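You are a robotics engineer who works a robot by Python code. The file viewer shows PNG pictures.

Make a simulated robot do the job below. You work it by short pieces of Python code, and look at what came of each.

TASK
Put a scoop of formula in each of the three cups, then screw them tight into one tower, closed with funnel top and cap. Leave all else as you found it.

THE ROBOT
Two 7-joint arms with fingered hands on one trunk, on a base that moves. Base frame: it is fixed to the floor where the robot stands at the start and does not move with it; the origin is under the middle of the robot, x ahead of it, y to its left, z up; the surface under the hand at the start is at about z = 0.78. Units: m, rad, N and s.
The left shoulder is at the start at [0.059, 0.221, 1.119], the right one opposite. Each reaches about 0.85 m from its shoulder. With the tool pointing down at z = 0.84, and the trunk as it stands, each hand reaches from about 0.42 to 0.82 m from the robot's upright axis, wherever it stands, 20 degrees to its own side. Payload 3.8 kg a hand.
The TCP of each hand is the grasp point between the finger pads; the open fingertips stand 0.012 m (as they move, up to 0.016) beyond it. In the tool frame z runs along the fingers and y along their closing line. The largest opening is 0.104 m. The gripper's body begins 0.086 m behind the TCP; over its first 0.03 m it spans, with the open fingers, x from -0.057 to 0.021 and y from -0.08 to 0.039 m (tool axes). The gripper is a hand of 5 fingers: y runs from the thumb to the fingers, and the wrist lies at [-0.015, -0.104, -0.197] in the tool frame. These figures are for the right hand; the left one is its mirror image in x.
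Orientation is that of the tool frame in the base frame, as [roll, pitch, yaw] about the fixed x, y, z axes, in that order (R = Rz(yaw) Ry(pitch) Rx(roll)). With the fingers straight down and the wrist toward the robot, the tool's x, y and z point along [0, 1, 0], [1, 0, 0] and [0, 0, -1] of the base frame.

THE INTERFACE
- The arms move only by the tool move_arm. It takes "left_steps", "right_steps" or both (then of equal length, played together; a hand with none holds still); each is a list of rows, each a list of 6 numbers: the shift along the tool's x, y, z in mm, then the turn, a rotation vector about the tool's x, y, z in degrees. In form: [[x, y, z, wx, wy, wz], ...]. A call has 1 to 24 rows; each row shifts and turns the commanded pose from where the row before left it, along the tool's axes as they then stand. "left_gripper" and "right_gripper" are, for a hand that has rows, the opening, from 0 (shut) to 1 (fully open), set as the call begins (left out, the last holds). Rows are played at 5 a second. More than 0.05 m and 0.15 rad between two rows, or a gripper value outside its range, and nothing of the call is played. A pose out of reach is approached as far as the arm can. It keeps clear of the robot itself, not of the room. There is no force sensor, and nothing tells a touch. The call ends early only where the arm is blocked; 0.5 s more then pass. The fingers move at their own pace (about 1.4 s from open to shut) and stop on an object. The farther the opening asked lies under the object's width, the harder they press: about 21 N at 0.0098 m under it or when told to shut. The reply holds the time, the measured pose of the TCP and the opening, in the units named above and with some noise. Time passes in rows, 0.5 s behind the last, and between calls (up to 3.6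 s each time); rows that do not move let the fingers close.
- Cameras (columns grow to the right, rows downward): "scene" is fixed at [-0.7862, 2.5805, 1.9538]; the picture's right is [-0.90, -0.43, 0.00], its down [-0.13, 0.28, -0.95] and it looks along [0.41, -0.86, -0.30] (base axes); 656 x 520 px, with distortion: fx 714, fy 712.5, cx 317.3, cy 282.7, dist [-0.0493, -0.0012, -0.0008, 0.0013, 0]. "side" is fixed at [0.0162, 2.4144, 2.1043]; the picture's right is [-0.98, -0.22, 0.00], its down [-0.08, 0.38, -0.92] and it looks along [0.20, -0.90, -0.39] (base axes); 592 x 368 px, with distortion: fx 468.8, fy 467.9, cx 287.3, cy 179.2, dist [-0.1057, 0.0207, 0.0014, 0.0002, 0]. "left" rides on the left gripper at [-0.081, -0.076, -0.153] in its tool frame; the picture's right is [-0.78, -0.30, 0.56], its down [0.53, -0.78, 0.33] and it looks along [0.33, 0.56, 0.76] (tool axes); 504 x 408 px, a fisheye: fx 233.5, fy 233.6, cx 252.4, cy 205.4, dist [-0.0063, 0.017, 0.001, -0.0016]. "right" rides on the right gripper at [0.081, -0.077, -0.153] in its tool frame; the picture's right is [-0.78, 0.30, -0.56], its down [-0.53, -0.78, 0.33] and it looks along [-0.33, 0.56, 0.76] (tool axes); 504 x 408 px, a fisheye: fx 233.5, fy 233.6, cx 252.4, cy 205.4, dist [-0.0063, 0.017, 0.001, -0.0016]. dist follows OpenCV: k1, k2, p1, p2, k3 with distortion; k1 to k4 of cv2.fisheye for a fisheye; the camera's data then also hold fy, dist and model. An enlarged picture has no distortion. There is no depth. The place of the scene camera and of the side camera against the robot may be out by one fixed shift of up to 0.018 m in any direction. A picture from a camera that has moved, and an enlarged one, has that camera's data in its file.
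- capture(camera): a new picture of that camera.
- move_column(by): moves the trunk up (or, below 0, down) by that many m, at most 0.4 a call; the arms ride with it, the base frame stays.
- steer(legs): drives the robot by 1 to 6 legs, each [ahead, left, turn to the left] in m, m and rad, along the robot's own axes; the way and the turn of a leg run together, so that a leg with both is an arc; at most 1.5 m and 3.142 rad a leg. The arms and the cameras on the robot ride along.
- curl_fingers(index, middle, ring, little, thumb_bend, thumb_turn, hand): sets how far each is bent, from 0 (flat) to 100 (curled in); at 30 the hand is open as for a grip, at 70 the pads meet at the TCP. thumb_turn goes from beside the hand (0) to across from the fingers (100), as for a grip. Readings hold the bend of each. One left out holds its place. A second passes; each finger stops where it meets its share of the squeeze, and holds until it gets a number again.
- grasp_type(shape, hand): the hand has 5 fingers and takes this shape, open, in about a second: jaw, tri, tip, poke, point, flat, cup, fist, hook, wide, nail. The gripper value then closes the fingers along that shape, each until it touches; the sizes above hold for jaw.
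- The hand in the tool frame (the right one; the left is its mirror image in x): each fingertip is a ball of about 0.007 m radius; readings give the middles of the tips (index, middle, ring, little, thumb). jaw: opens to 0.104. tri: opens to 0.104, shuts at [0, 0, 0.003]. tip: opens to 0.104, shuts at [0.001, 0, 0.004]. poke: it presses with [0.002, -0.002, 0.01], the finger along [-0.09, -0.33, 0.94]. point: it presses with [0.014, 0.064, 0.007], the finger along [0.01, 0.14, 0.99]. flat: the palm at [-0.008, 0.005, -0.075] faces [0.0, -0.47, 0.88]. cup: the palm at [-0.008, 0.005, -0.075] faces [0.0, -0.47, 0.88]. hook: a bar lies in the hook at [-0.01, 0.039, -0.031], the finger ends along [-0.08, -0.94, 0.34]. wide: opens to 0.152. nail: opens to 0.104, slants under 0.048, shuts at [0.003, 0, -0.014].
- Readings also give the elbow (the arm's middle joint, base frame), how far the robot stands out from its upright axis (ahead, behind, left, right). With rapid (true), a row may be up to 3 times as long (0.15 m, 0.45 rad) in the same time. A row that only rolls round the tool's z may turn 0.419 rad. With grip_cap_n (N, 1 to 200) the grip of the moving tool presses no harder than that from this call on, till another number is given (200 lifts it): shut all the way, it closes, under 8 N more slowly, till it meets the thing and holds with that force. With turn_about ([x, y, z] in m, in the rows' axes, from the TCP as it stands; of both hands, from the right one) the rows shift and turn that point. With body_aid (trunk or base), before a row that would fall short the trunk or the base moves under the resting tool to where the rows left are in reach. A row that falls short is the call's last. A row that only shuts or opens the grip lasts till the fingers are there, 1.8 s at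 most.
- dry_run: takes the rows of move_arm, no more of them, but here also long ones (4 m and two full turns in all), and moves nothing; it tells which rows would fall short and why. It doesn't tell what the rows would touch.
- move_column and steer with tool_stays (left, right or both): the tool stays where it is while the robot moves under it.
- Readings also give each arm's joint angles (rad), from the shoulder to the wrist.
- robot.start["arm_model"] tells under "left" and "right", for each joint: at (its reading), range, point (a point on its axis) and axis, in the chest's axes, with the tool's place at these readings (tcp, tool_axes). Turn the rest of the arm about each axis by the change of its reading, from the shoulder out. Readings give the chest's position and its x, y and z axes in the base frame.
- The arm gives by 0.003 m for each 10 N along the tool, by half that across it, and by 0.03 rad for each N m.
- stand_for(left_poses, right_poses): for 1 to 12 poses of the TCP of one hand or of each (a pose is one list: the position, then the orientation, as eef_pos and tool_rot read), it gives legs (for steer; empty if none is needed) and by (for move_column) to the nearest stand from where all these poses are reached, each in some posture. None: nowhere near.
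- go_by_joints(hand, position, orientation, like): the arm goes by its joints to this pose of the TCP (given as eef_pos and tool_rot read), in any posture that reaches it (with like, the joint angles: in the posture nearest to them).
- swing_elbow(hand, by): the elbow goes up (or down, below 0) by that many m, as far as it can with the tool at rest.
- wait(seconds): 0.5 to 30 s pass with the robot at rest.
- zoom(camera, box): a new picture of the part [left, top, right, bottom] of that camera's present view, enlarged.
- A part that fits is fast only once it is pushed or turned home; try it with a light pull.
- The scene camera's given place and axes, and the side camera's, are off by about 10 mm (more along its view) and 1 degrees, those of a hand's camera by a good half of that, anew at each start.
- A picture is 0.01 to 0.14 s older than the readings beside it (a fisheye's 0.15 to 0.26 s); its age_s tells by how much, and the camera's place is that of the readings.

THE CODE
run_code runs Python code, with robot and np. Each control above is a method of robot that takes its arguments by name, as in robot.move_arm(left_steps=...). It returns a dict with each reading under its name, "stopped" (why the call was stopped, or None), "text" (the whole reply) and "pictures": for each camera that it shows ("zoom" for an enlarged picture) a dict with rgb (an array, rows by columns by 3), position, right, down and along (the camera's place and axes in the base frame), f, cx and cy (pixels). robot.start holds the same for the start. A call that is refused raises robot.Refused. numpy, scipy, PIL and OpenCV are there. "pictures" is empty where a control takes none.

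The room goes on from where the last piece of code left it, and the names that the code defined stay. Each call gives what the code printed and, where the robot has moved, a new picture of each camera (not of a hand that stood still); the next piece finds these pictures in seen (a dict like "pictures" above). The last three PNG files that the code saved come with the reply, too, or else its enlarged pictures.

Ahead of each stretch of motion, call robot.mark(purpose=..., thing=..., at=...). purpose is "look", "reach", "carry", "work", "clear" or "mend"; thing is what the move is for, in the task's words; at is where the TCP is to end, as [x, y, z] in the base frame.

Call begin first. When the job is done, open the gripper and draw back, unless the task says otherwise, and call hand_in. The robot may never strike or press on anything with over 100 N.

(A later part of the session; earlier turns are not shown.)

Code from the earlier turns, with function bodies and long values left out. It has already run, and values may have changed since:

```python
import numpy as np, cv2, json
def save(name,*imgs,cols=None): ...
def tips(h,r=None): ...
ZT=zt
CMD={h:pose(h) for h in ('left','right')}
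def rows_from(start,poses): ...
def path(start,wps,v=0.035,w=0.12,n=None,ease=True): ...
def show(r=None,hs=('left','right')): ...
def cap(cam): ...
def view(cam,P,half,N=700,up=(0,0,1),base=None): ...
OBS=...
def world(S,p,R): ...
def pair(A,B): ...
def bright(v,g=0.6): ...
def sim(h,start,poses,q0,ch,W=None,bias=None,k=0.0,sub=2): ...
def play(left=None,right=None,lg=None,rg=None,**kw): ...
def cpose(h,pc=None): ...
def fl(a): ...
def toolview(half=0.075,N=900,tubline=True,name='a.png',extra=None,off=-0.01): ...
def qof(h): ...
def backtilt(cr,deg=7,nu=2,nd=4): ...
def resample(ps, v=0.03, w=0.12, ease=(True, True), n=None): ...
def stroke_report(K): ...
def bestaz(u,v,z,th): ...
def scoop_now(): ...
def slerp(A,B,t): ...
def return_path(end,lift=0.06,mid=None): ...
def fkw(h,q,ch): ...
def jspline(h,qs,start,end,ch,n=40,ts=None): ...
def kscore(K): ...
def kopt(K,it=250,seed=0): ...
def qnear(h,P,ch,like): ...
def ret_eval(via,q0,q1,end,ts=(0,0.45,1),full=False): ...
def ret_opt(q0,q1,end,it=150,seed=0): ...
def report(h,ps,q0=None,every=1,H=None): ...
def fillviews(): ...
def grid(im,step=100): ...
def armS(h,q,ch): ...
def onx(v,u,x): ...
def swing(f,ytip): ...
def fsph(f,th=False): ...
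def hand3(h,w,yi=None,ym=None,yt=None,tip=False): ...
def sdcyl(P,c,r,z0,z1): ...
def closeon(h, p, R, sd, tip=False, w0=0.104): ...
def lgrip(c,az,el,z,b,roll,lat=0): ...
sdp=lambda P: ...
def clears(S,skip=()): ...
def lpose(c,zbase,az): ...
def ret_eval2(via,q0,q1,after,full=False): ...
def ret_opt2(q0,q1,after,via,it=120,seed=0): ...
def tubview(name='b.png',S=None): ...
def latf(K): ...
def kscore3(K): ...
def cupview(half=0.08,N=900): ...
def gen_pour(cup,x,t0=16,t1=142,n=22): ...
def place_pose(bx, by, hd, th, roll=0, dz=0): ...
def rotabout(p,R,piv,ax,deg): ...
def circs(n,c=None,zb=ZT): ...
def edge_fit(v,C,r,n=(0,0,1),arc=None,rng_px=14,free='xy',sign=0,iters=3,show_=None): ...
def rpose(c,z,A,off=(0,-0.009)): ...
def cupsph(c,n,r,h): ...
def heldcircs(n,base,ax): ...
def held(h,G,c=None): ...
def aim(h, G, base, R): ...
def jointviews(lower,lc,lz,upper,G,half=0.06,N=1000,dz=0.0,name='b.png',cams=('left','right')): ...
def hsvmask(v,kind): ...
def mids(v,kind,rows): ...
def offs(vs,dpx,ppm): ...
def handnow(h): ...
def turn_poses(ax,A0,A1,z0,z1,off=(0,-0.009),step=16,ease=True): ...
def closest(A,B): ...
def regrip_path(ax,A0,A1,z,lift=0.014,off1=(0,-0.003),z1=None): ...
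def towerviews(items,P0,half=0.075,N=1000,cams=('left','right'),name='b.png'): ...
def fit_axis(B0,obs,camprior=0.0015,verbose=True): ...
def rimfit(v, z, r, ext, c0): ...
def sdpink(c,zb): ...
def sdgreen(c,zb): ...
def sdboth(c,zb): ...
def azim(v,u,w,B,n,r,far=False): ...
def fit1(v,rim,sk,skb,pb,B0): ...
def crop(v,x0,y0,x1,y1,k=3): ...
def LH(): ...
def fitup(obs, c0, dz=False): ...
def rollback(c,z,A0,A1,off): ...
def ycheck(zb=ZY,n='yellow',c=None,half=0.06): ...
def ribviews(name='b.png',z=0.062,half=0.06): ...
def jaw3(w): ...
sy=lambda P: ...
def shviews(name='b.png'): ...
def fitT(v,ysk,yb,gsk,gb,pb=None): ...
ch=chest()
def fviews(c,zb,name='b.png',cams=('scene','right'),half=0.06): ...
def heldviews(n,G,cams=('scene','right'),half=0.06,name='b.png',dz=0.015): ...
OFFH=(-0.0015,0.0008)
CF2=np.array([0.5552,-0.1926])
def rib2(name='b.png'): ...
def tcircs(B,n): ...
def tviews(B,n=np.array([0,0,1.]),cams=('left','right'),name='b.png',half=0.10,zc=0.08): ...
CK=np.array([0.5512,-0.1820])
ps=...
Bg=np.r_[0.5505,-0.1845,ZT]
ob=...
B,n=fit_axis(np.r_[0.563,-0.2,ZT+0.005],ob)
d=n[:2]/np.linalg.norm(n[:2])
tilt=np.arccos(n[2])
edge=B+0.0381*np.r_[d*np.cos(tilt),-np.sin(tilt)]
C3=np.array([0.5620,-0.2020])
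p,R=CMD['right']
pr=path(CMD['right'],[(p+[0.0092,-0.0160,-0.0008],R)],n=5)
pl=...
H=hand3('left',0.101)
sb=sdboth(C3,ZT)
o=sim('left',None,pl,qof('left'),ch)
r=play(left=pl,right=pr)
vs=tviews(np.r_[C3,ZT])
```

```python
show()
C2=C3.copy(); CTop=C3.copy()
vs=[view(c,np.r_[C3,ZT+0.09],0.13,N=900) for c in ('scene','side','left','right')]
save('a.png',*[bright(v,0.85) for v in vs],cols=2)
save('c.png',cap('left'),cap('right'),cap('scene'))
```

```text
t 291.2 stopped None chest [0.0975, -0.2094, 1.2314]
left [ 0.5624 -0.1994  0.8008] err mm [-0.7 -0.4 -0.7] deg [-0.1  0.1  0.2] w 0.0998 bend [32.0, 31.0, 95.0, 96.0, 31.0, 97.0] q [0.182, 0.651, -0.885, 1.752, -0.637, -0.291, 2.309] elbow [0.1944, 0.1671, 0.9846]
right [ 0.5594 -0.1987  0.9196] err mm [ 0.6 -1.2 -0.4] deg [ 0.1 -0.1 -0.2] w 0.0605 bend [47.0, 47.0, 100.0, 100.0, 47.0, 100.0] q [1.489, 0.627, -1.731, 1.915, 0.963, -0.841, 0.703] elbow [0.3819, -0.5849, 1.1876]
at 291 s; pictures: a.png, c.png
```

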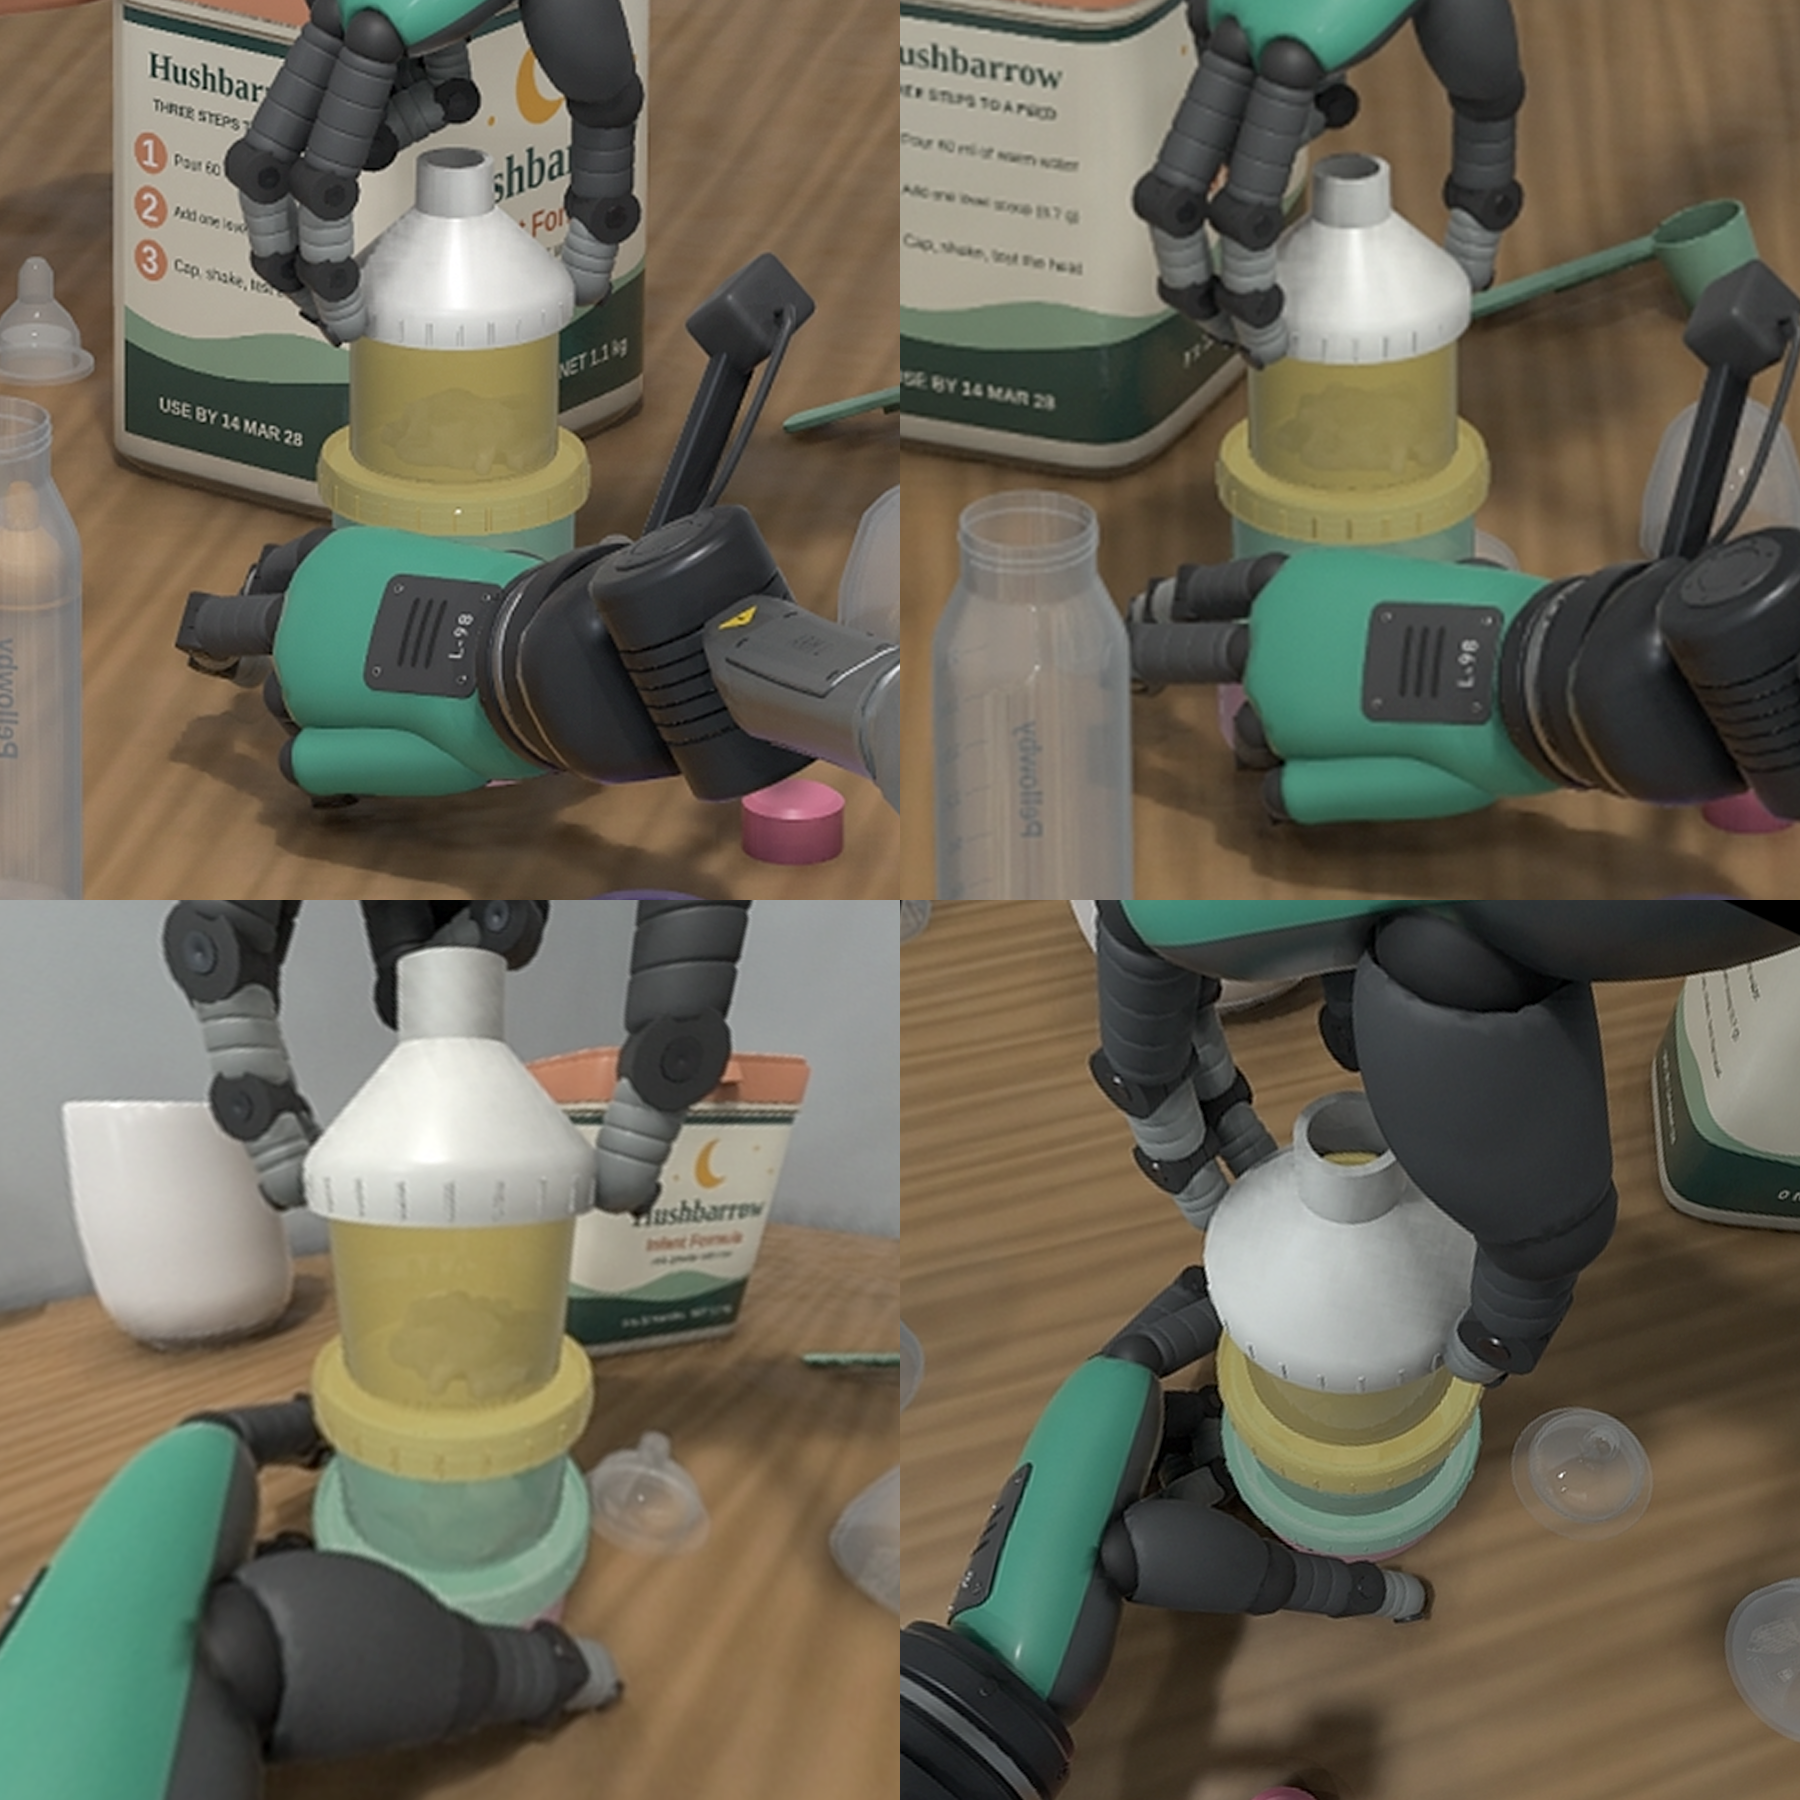

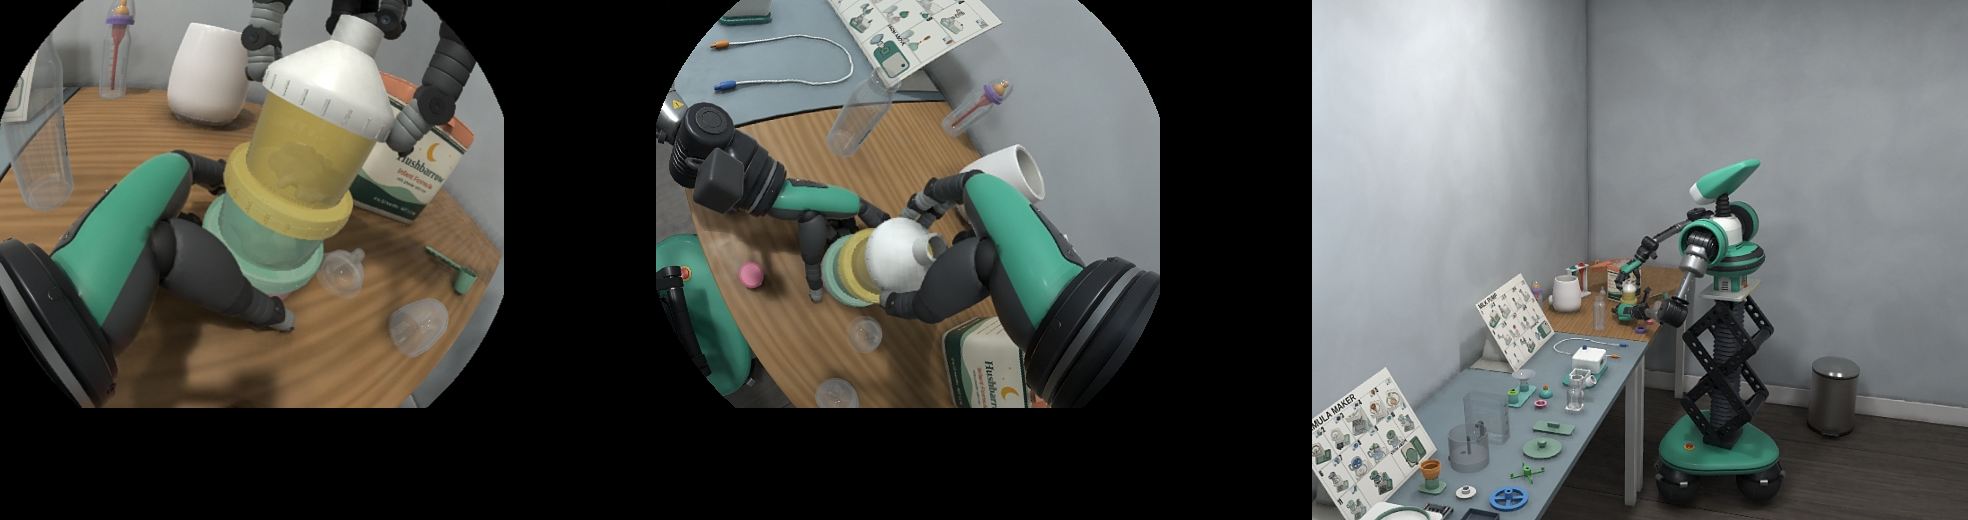

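```python
robot.mark(purpose='work',thing='bottom cup (hold it while the funnel top is tightened)',at=[float(x) for x in CMD['left'][0]])
r=play(left=[CMD['left']],lg=0.63)
show()
print(tips('left'))
vs=[view(c,np.r_[C3,ZT+0.09],0.12,N=900) for c in ('left','right')]
save('a.png',*[bright(v,0.85) for v in vs],cols=2)
V0=rib2('b.png')
```

```text
t 292.1 stopped None chest [0.0976, -0.2094, 1.2314]
left [ 0.5616 -0.1999  0.8007] err mm [-1.5 -0.9 -0.8] deg [-0.1  0.1  0.2] w 0.0855 bend [39.0, 42.0, 97.0, 98.0, 34.0, 99.0] q [0.178, 0.649, -0.881, 1.751, -0.641, -0.29, 2.311] elbow [0.1903, 0.1676, 0.9845]
right [ 0.5599 -0.1991  0.9195] err mm [ 1.1 -1.6 -0.5] deg [ 0.2 -0.2 -0.2] w 0.0593 bend [47.0, 47.0, 100.0, 100.0, 49.0, 100.0] q [1.489, 0.627, -1.731, 1.915, 0.962, -0.841, 0.703] elbow [0.3819, -0.5849, 1.1876]
[[ 0.6092 -0.1969  0.8124]
 [ 0.6042 -0.188   0.7972]
 [ 0.5399 -0.1403  0.8101]
 [ 0.5367 -0.1298  0.8041]
 [ 0.5183 -0.2136  0.791 ]]
at 292 s; pictures: scene, left, side, a.png, b.png
```

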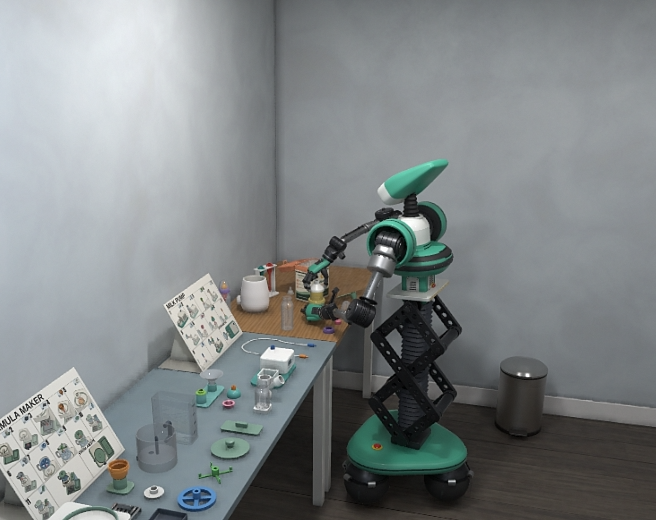

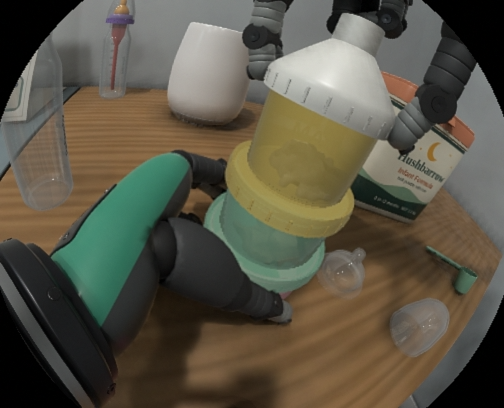

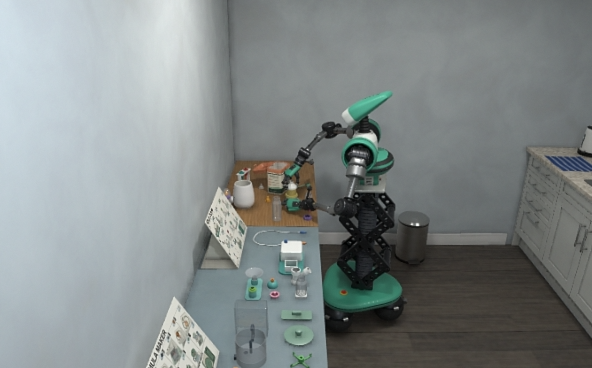

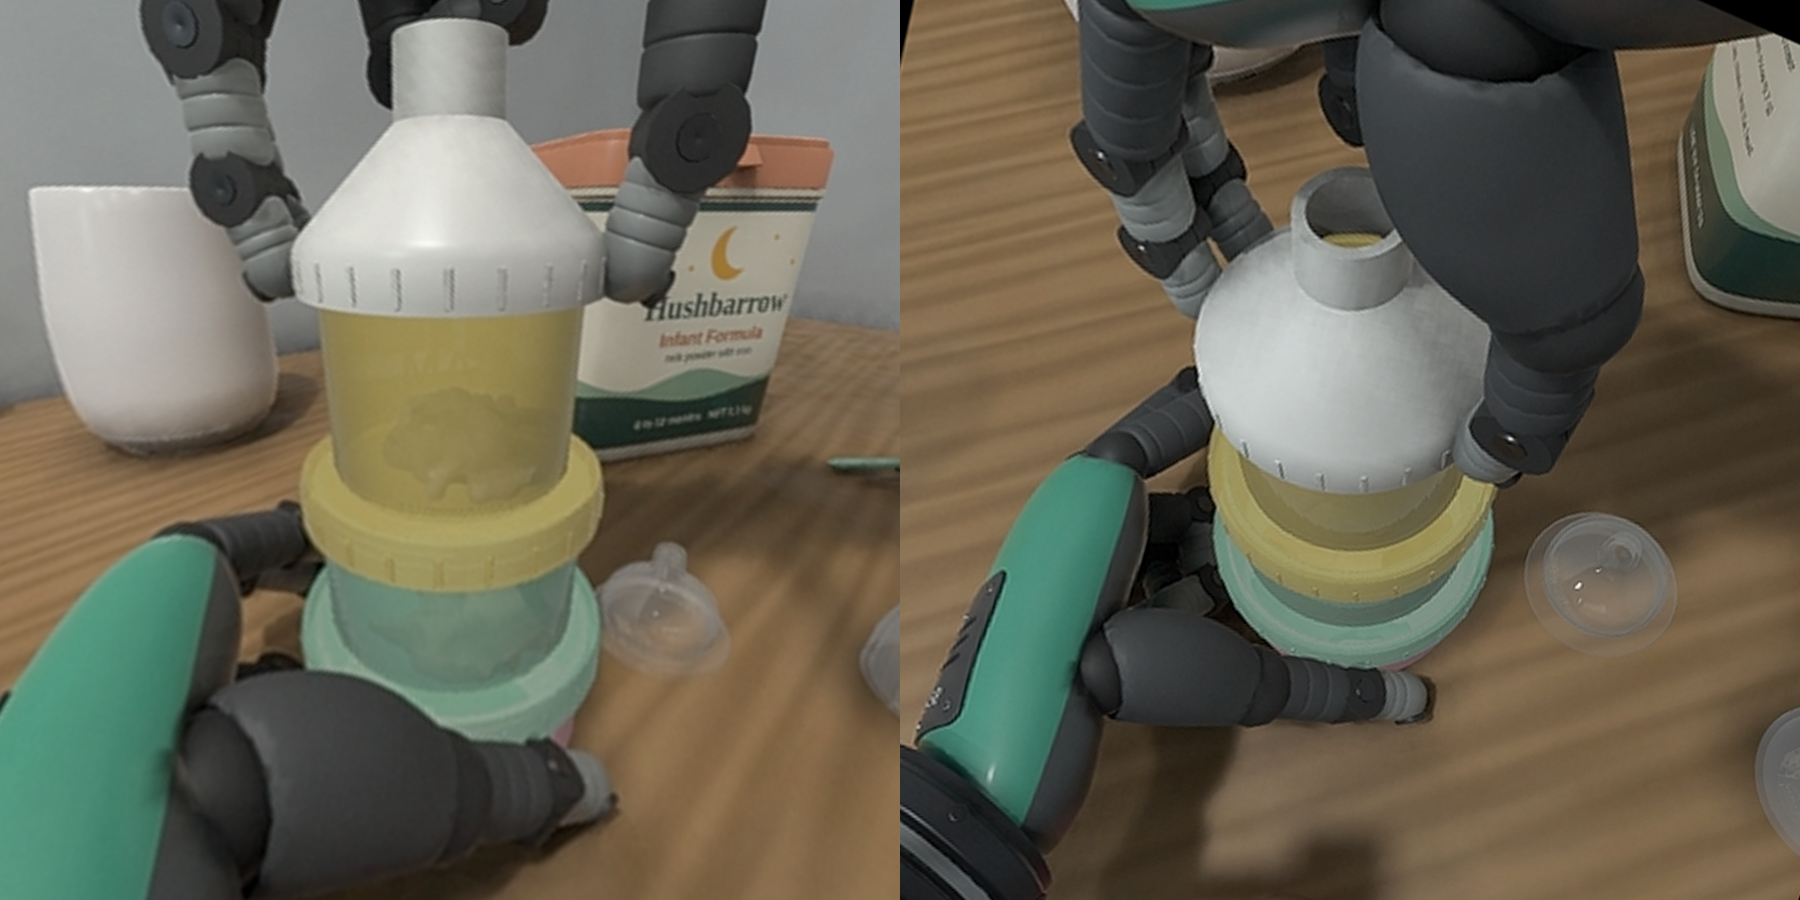

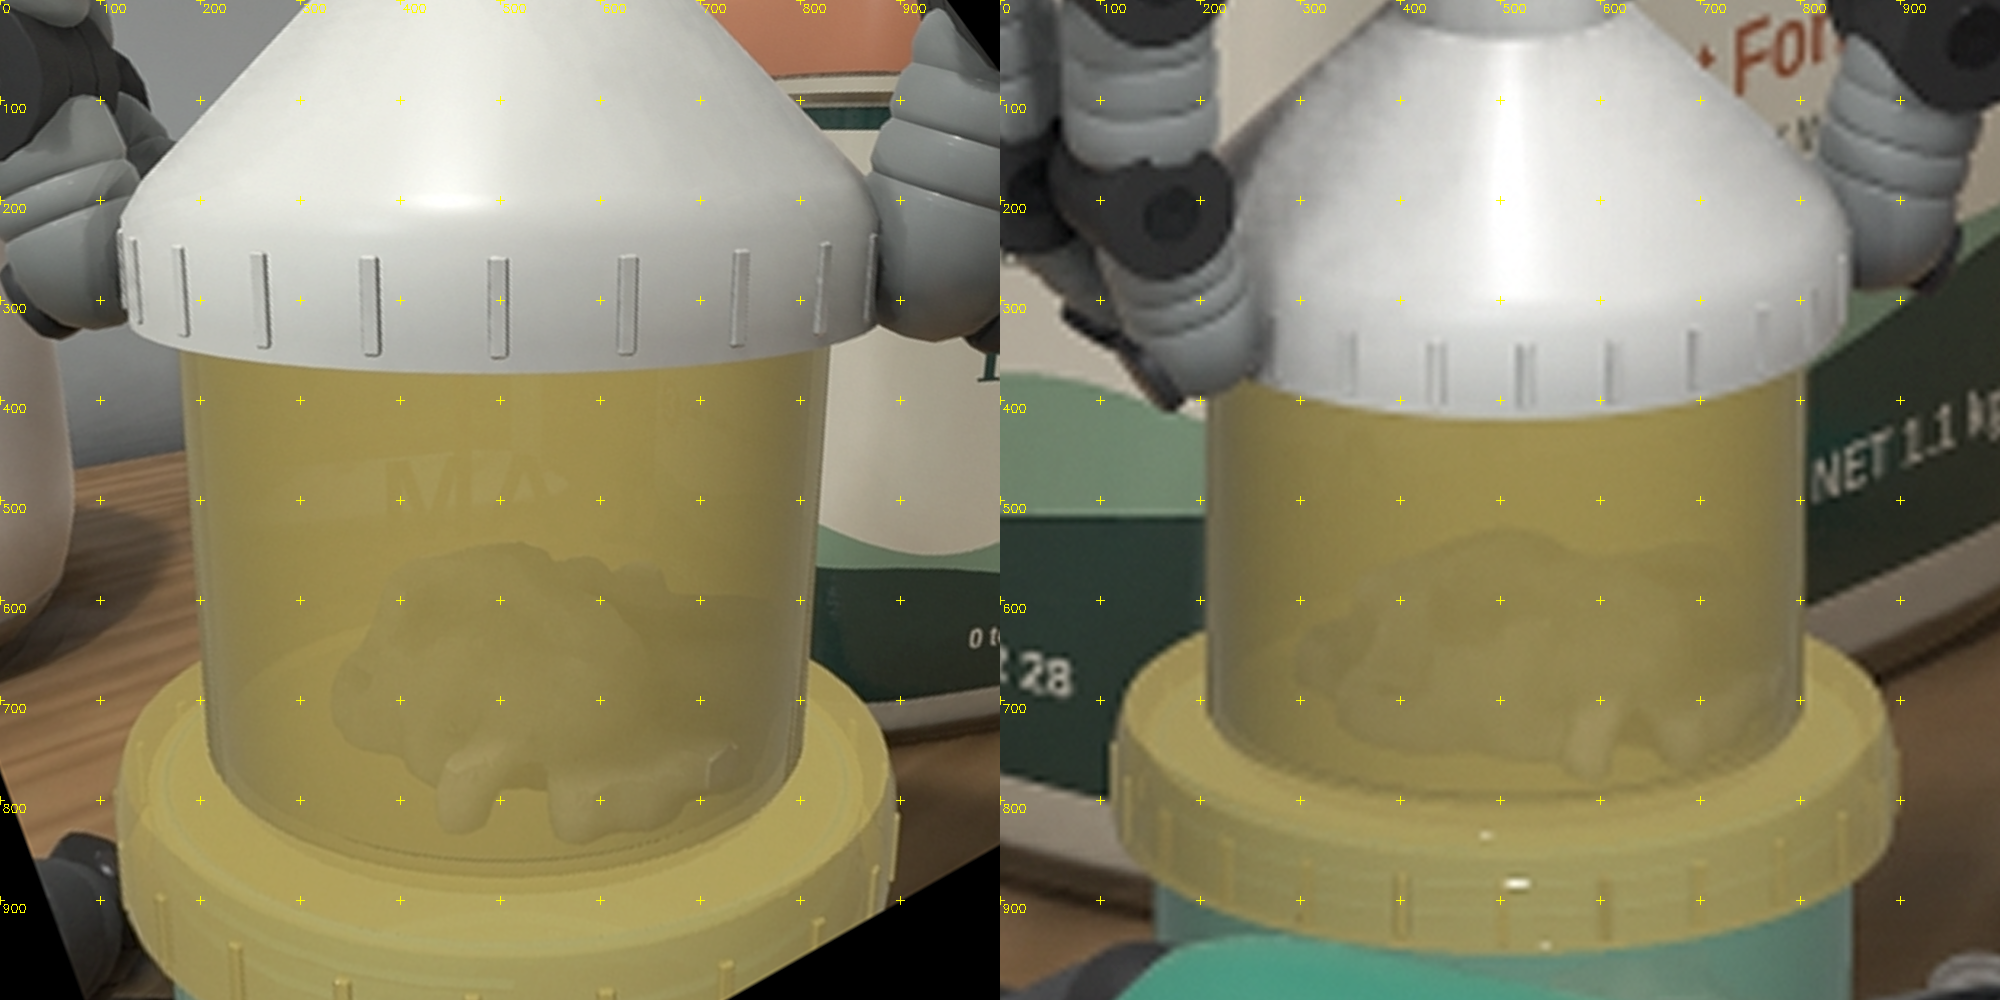

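```python
def rib3(name='b.png'):
    vs=[view('left',np.r_[C3,ZT+0.10],0.062,N=1000),view('right',np.r_[C3,ZT+0.085],0.062,N=1000)]
    save(name,*[grid(bright(v,0.9)['rgb'].copy()) for v in vs]); return vs
W0=rib3('a.png')
p,R=CMD['right']; ax=(p+R@np.r_[OFFH,0])[:2]; z0=p[2]; print(ax,z0)
ps=[rpose(ax,z0-0.002,45,OFFH)]+turn_poses(ax,45,33,z0-0.002,z0-0.002,OFFH,step=4)
robot.mark(purpose='work',thing='funnel top (screw tight)',at=[float(x) for x in ps[-1][0]])
r=play(right=ps); show()
print(tips('left'))
W1=rib3('b.png')
```

```text
[ 0.5604 -0.198 ] 0.9199999999999999
t 293.6 stopped None chest [0.0975, -0.2096, 1.2314]
left [ 0.5626 -0.2003  0.8008] err mm [-0.5 -1.3 -0.7] deg [-0.1  0.4 -0.4] w 0.0806 bend [41.0, 44.0, 100.0, 100.0, 36.0, 100.0] q [0.199, 0.661, -0.901, 1.749, -0.616, -0.284, 2.306] elbow [0.2007, 0.1709, 0.9864]
right [ 0.5584 -0.1996  0.9196] err mm [-0.5 -2.4  1.6] deg [ 0.  -0.   0.8] w 0.0594 bend [48.0, 46.0, 100.0, 100.0, 47.0, 100.0] q [1.449, 0.602, -1.702, 1.946, 0.817, -0.977, 0.962] elbow [0.3801, -0.5781, 1.1767]
[[ 0.6076 -0.1988  0.8126]
 [ 0.603  -0.1893  0.797 ]
 [ 0.541  -0.1341  0.8154]
 [ 0.5396 -0.1238  0.8079]
 [ 0.5158 -0.2118  0.7894]]
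at 294 s; pictures: scene, right, left, side, a.png, b.png
```

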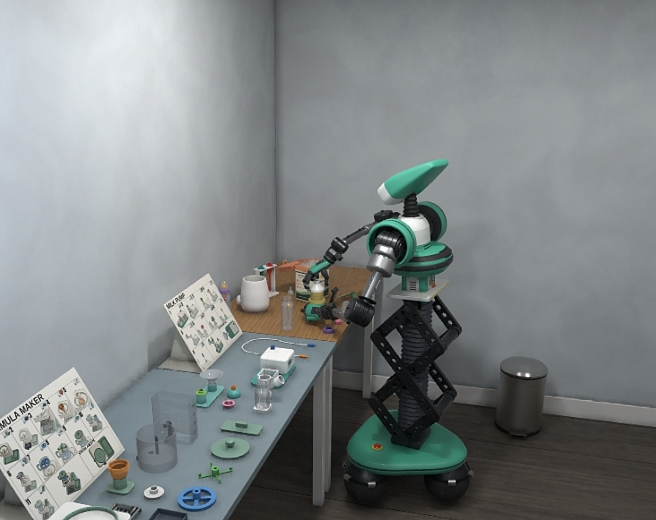

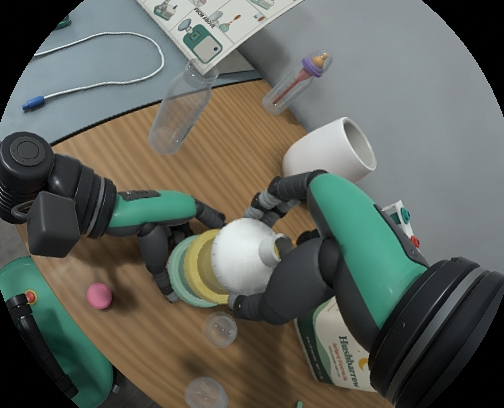

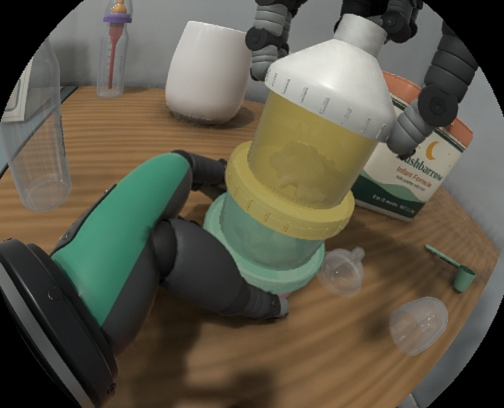

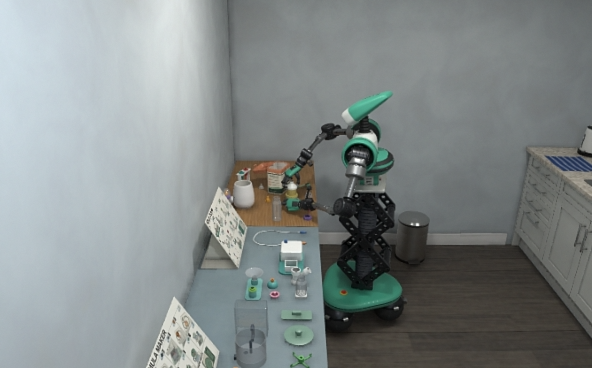

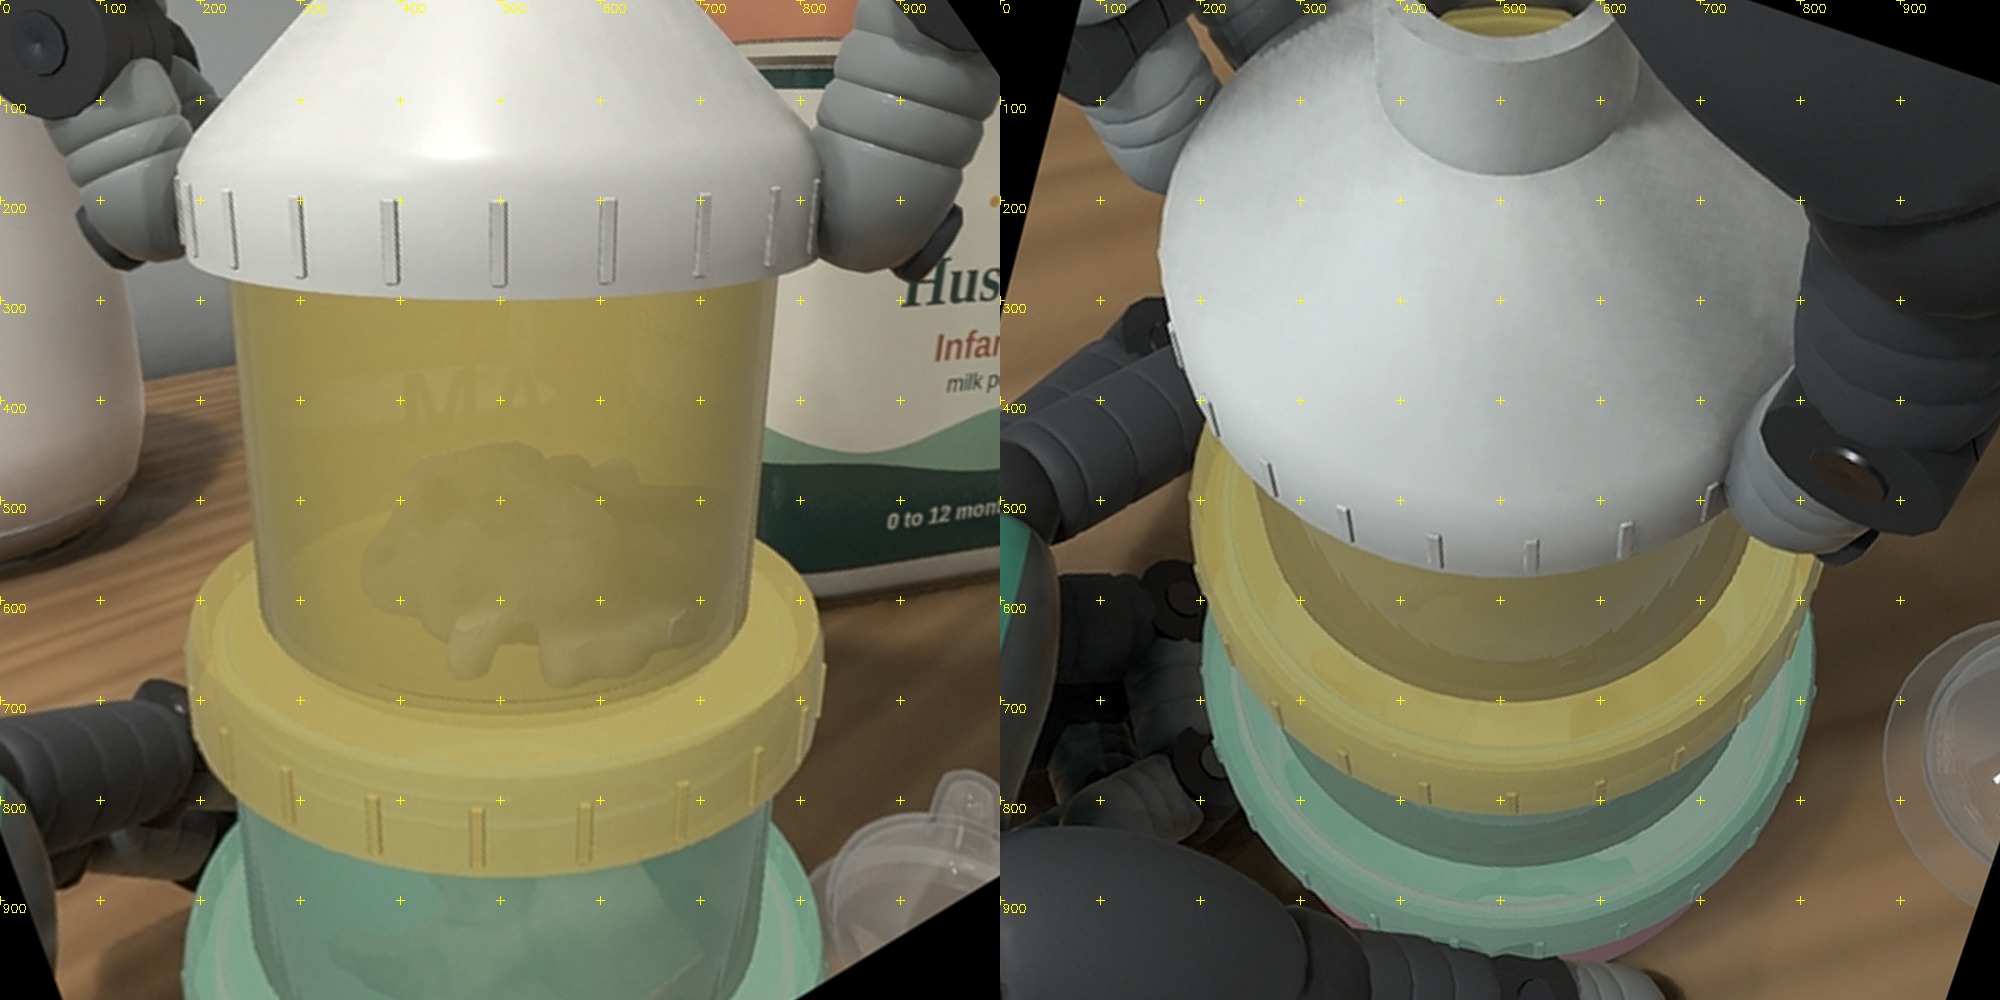

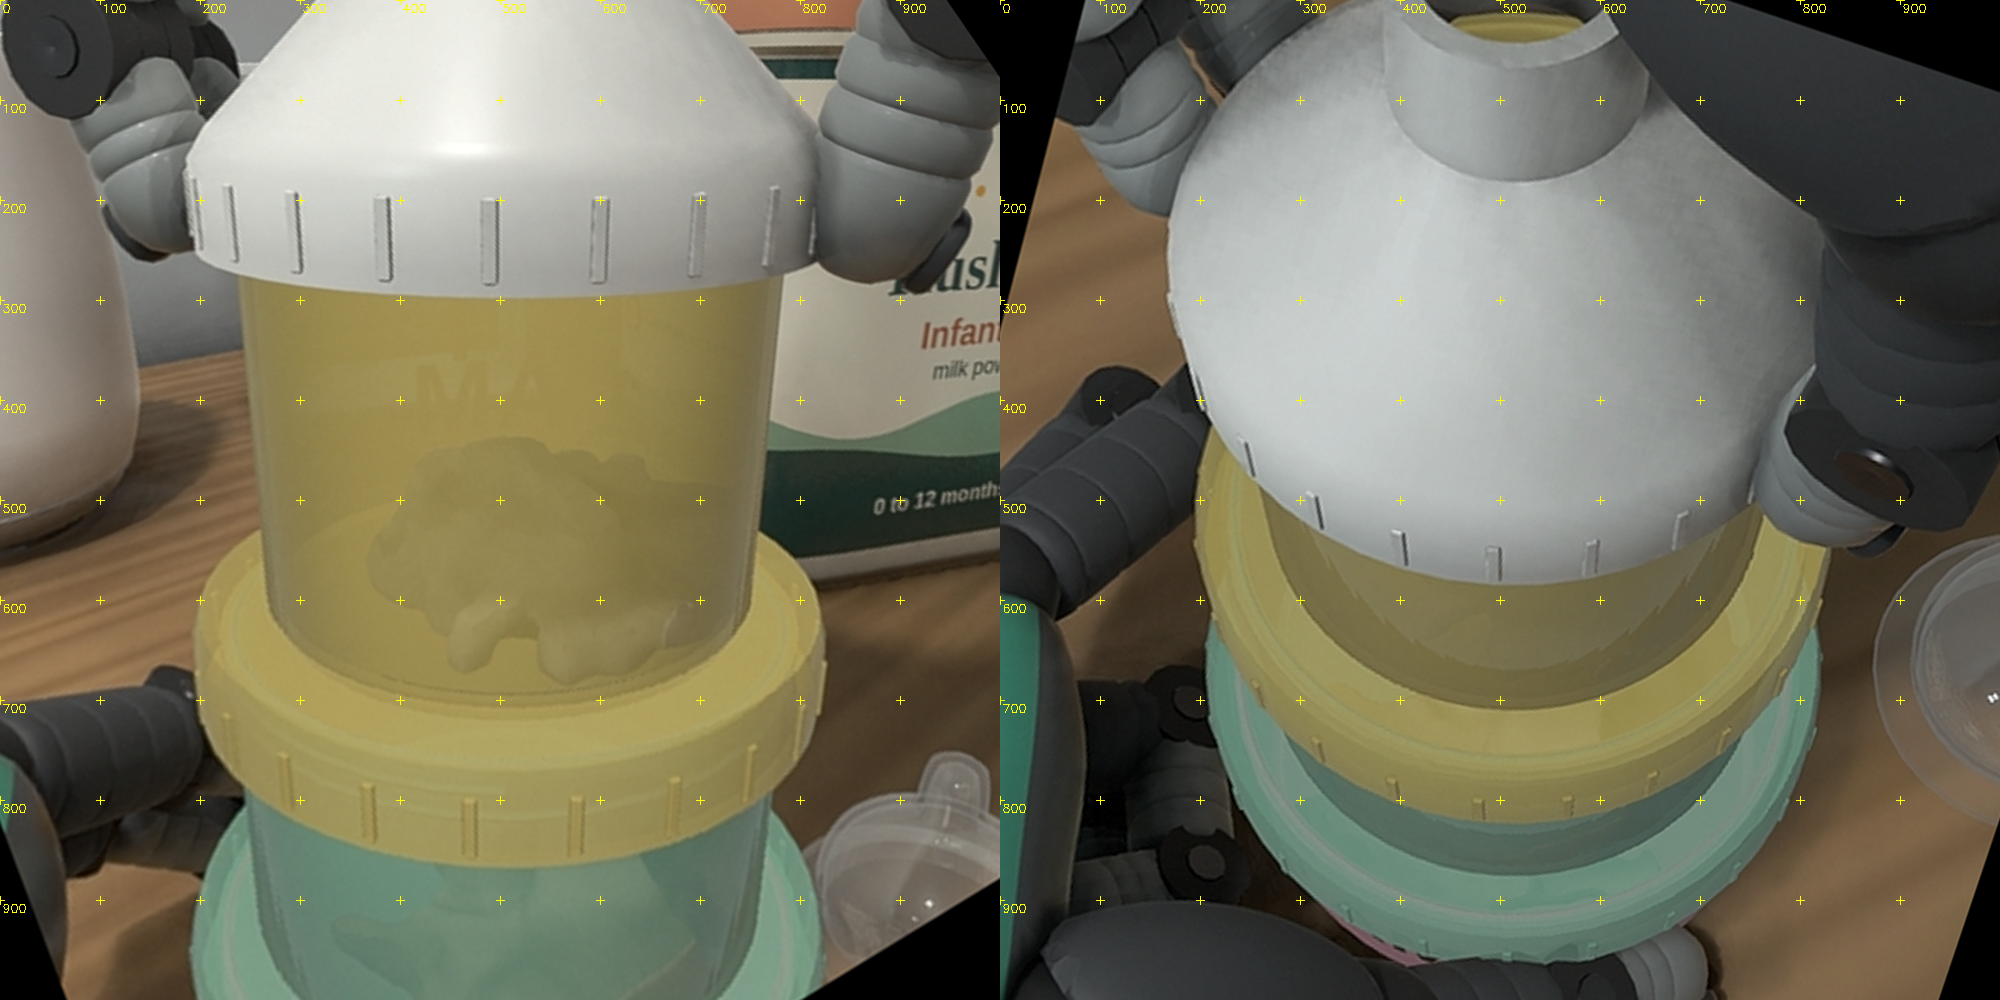

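```python
ps=turn_poses(ax,33,24,z0-0.002,z0-0.0025,OFFH,step=4)
robot.mark(purpose='work',thing='funnel top (screw tight)',at=[float(x) for x in ps[-1][0]])
r=play(right=ps); show()
print(tips('left')); print(tips('right'))
W2=rib3('b.png')
```

```text
t 294.8 stopped None chest [0.0974, -0.2102, 1.2305]
left [ 0.5623 -0.2     0.8006] err mm [-0.8 -1.  -0.9] deg [ 0.   0.4 -0.8] w 0.0801 bend [41.0, 44.0, 100.0, 100.0, 37.0, 99.0] q [0.202, 0.663, -0.904, 1.745, -0.614, -0.279, 2.304] elbow [0.1978, 0.1714, 0.9876]
right [ 0.5584 -0.1992  0.9193] err mm [-0.7 -2.2  1.8] deg [ 0.3 -0.   1.2] w 0.0589 bend [48.0, 46.0, 100.0, 100.0, 48.0, 100.0] q [1.44, 0.571, -1.702, 1.957, 0.735, -1.082, 1.152] elbow [0.3828, -0.5686, 1.1747]
[[ 0.6073 -0.1989  0.8125]
 [ 0.6028 -0.1893  0.7969]
 [ 0.5411 -0.1337  0.8154]
 [ 0.5398 -0.1233  0.8079]
 [ 0.5154 -0.2112  0.7891]]
[[ 0.5869 -0.176   0.9154]
 [ 0.5962 -0.1898  0.9163]
 [ 0.5662 -0.2251  0.9842]
 [ 0.5692 -0.2351  0.99  ]
 [ 0.5232 -0.2172  0.9168]]
at 295 s; pictures: scene, right, side, b.png
```

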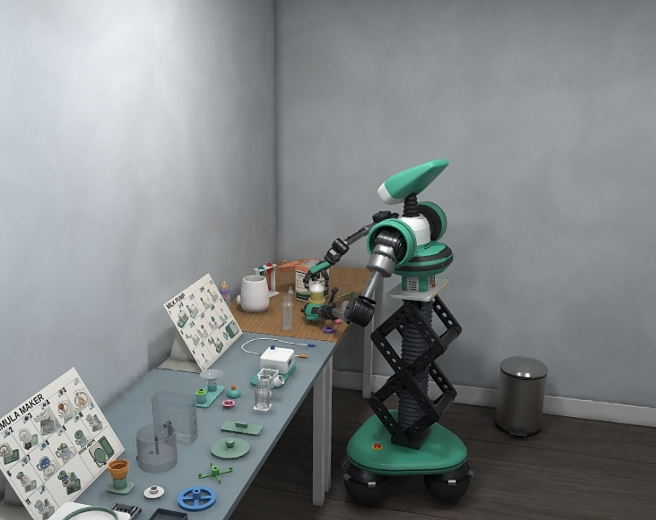

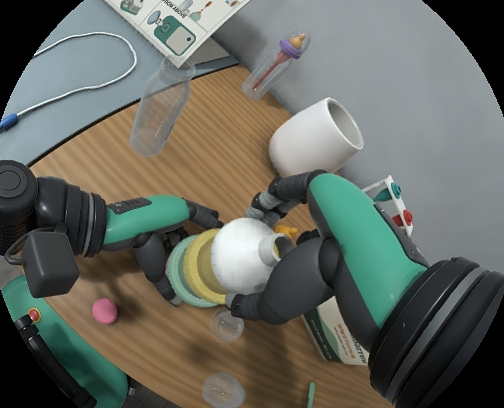

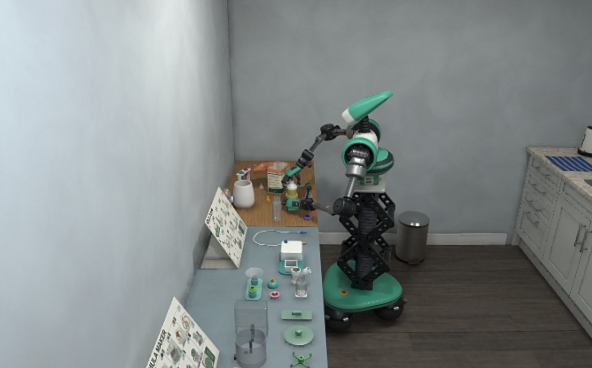

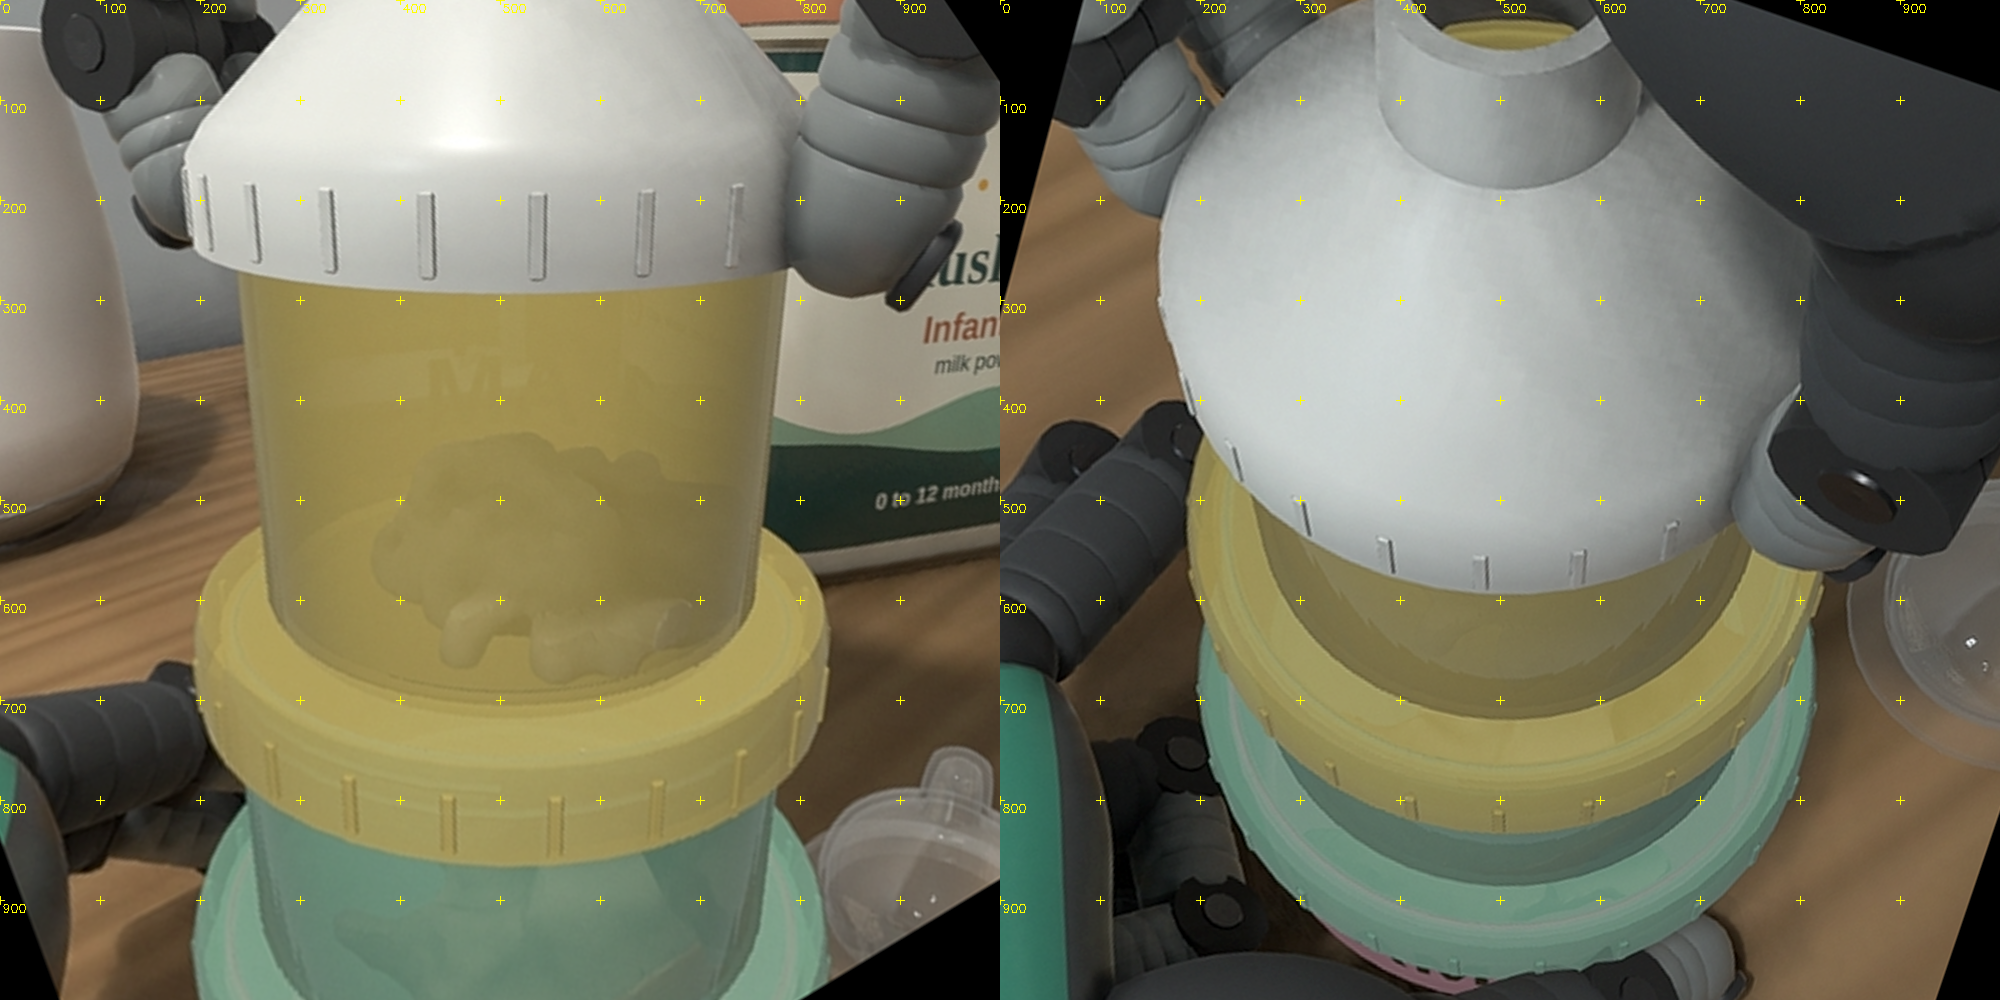

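```python
B=np.r_[C3,ZT]; nz=np.array([0,0,1.])
def ribs(v,us,r,B=B): return [azim(v,u,w,B,nz,r) for u,w in us]
print('W0 R funnel',ribs(W0[1],[(436,550),(531,555),(625,540)],0.0345))
print('W0 R yellow',ribs(W0[1],[(425,793),(512,802),(600,790)],0.0393))
print('W0 R green',ribs(W0[1],[(376,922),(455,945),(540,950),(620,930),(695,895)],0.0443))
print('W1 R funnel',ribs(W1[1],[(400,548),(493,562),(591,557)],0.0345))
print('W1 R yellow',ribs(W1[1],[(392,788),(479,808),(568,806)],0.0393))
print('W1 R green',ribs(W1[1],[(348,915),(425,948),(508,958),(592,950),(670,922)],0.0443))
print('W2 R funnel',ribs(W2[1],[(386,555),(481,572),(578,568)],0.0345))
print('W2 R yellow',ribs(W2[1],[(411,808),(499,822),(588,812)],0.0393))
print('W2 R green',ribs(W2[1],[(377,942),(457,968),(541,970),(625,950)],0.0443))
v=view('right',np.r_[C3[0]-0.03,C3[1]-0.015,ZT+0.045],0.04,N=1000)
v2=view('scene',np.r_[C3,ZT+0.09],0.06,N=1000)
save('a.png',grid(bright(v,0.8)['rgb'].copy()),grid(v2['rgb'].copy()))
```

```text
W0 R funnel [(166.1, 140.5), (180.5, 140.1), (195.2, 139.3)]
W0 R yellow [(163.0, 85.9), (177.7, 85.4), (192.7, 84.6)]
W0 R green [(153.4, 41.0), (167.7, 39.9), (182.5, 37.7), (197.1, 37.5), (213.3, 32.8)]
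W1 R funnel [(149.3, 138.1), (163.7, 137.7), (179.0, 136.5)]
W1 R yellow [(146.1, 84.2), (161.1, 82.9), (176.2, 81.4)]
W1 R green [(136.8, 39.0), (151.2, 36.7), (165.9, 35.9), (181.0, 33.2), (197.0, 28.9)]
W2 R funnel [(138.3, 135.3), (153.3, 134.9), (168.5, 134.1)]
W2 R yellow [(140.7, 78.9), (155.9, 78.0), (171.4, 77.4)]
W2 R green [(133.5, 32.3), (148.3, 29.9), (163.3, 29.0), (179.2, 27.4)]
at 295 s; pictures: a.png
```

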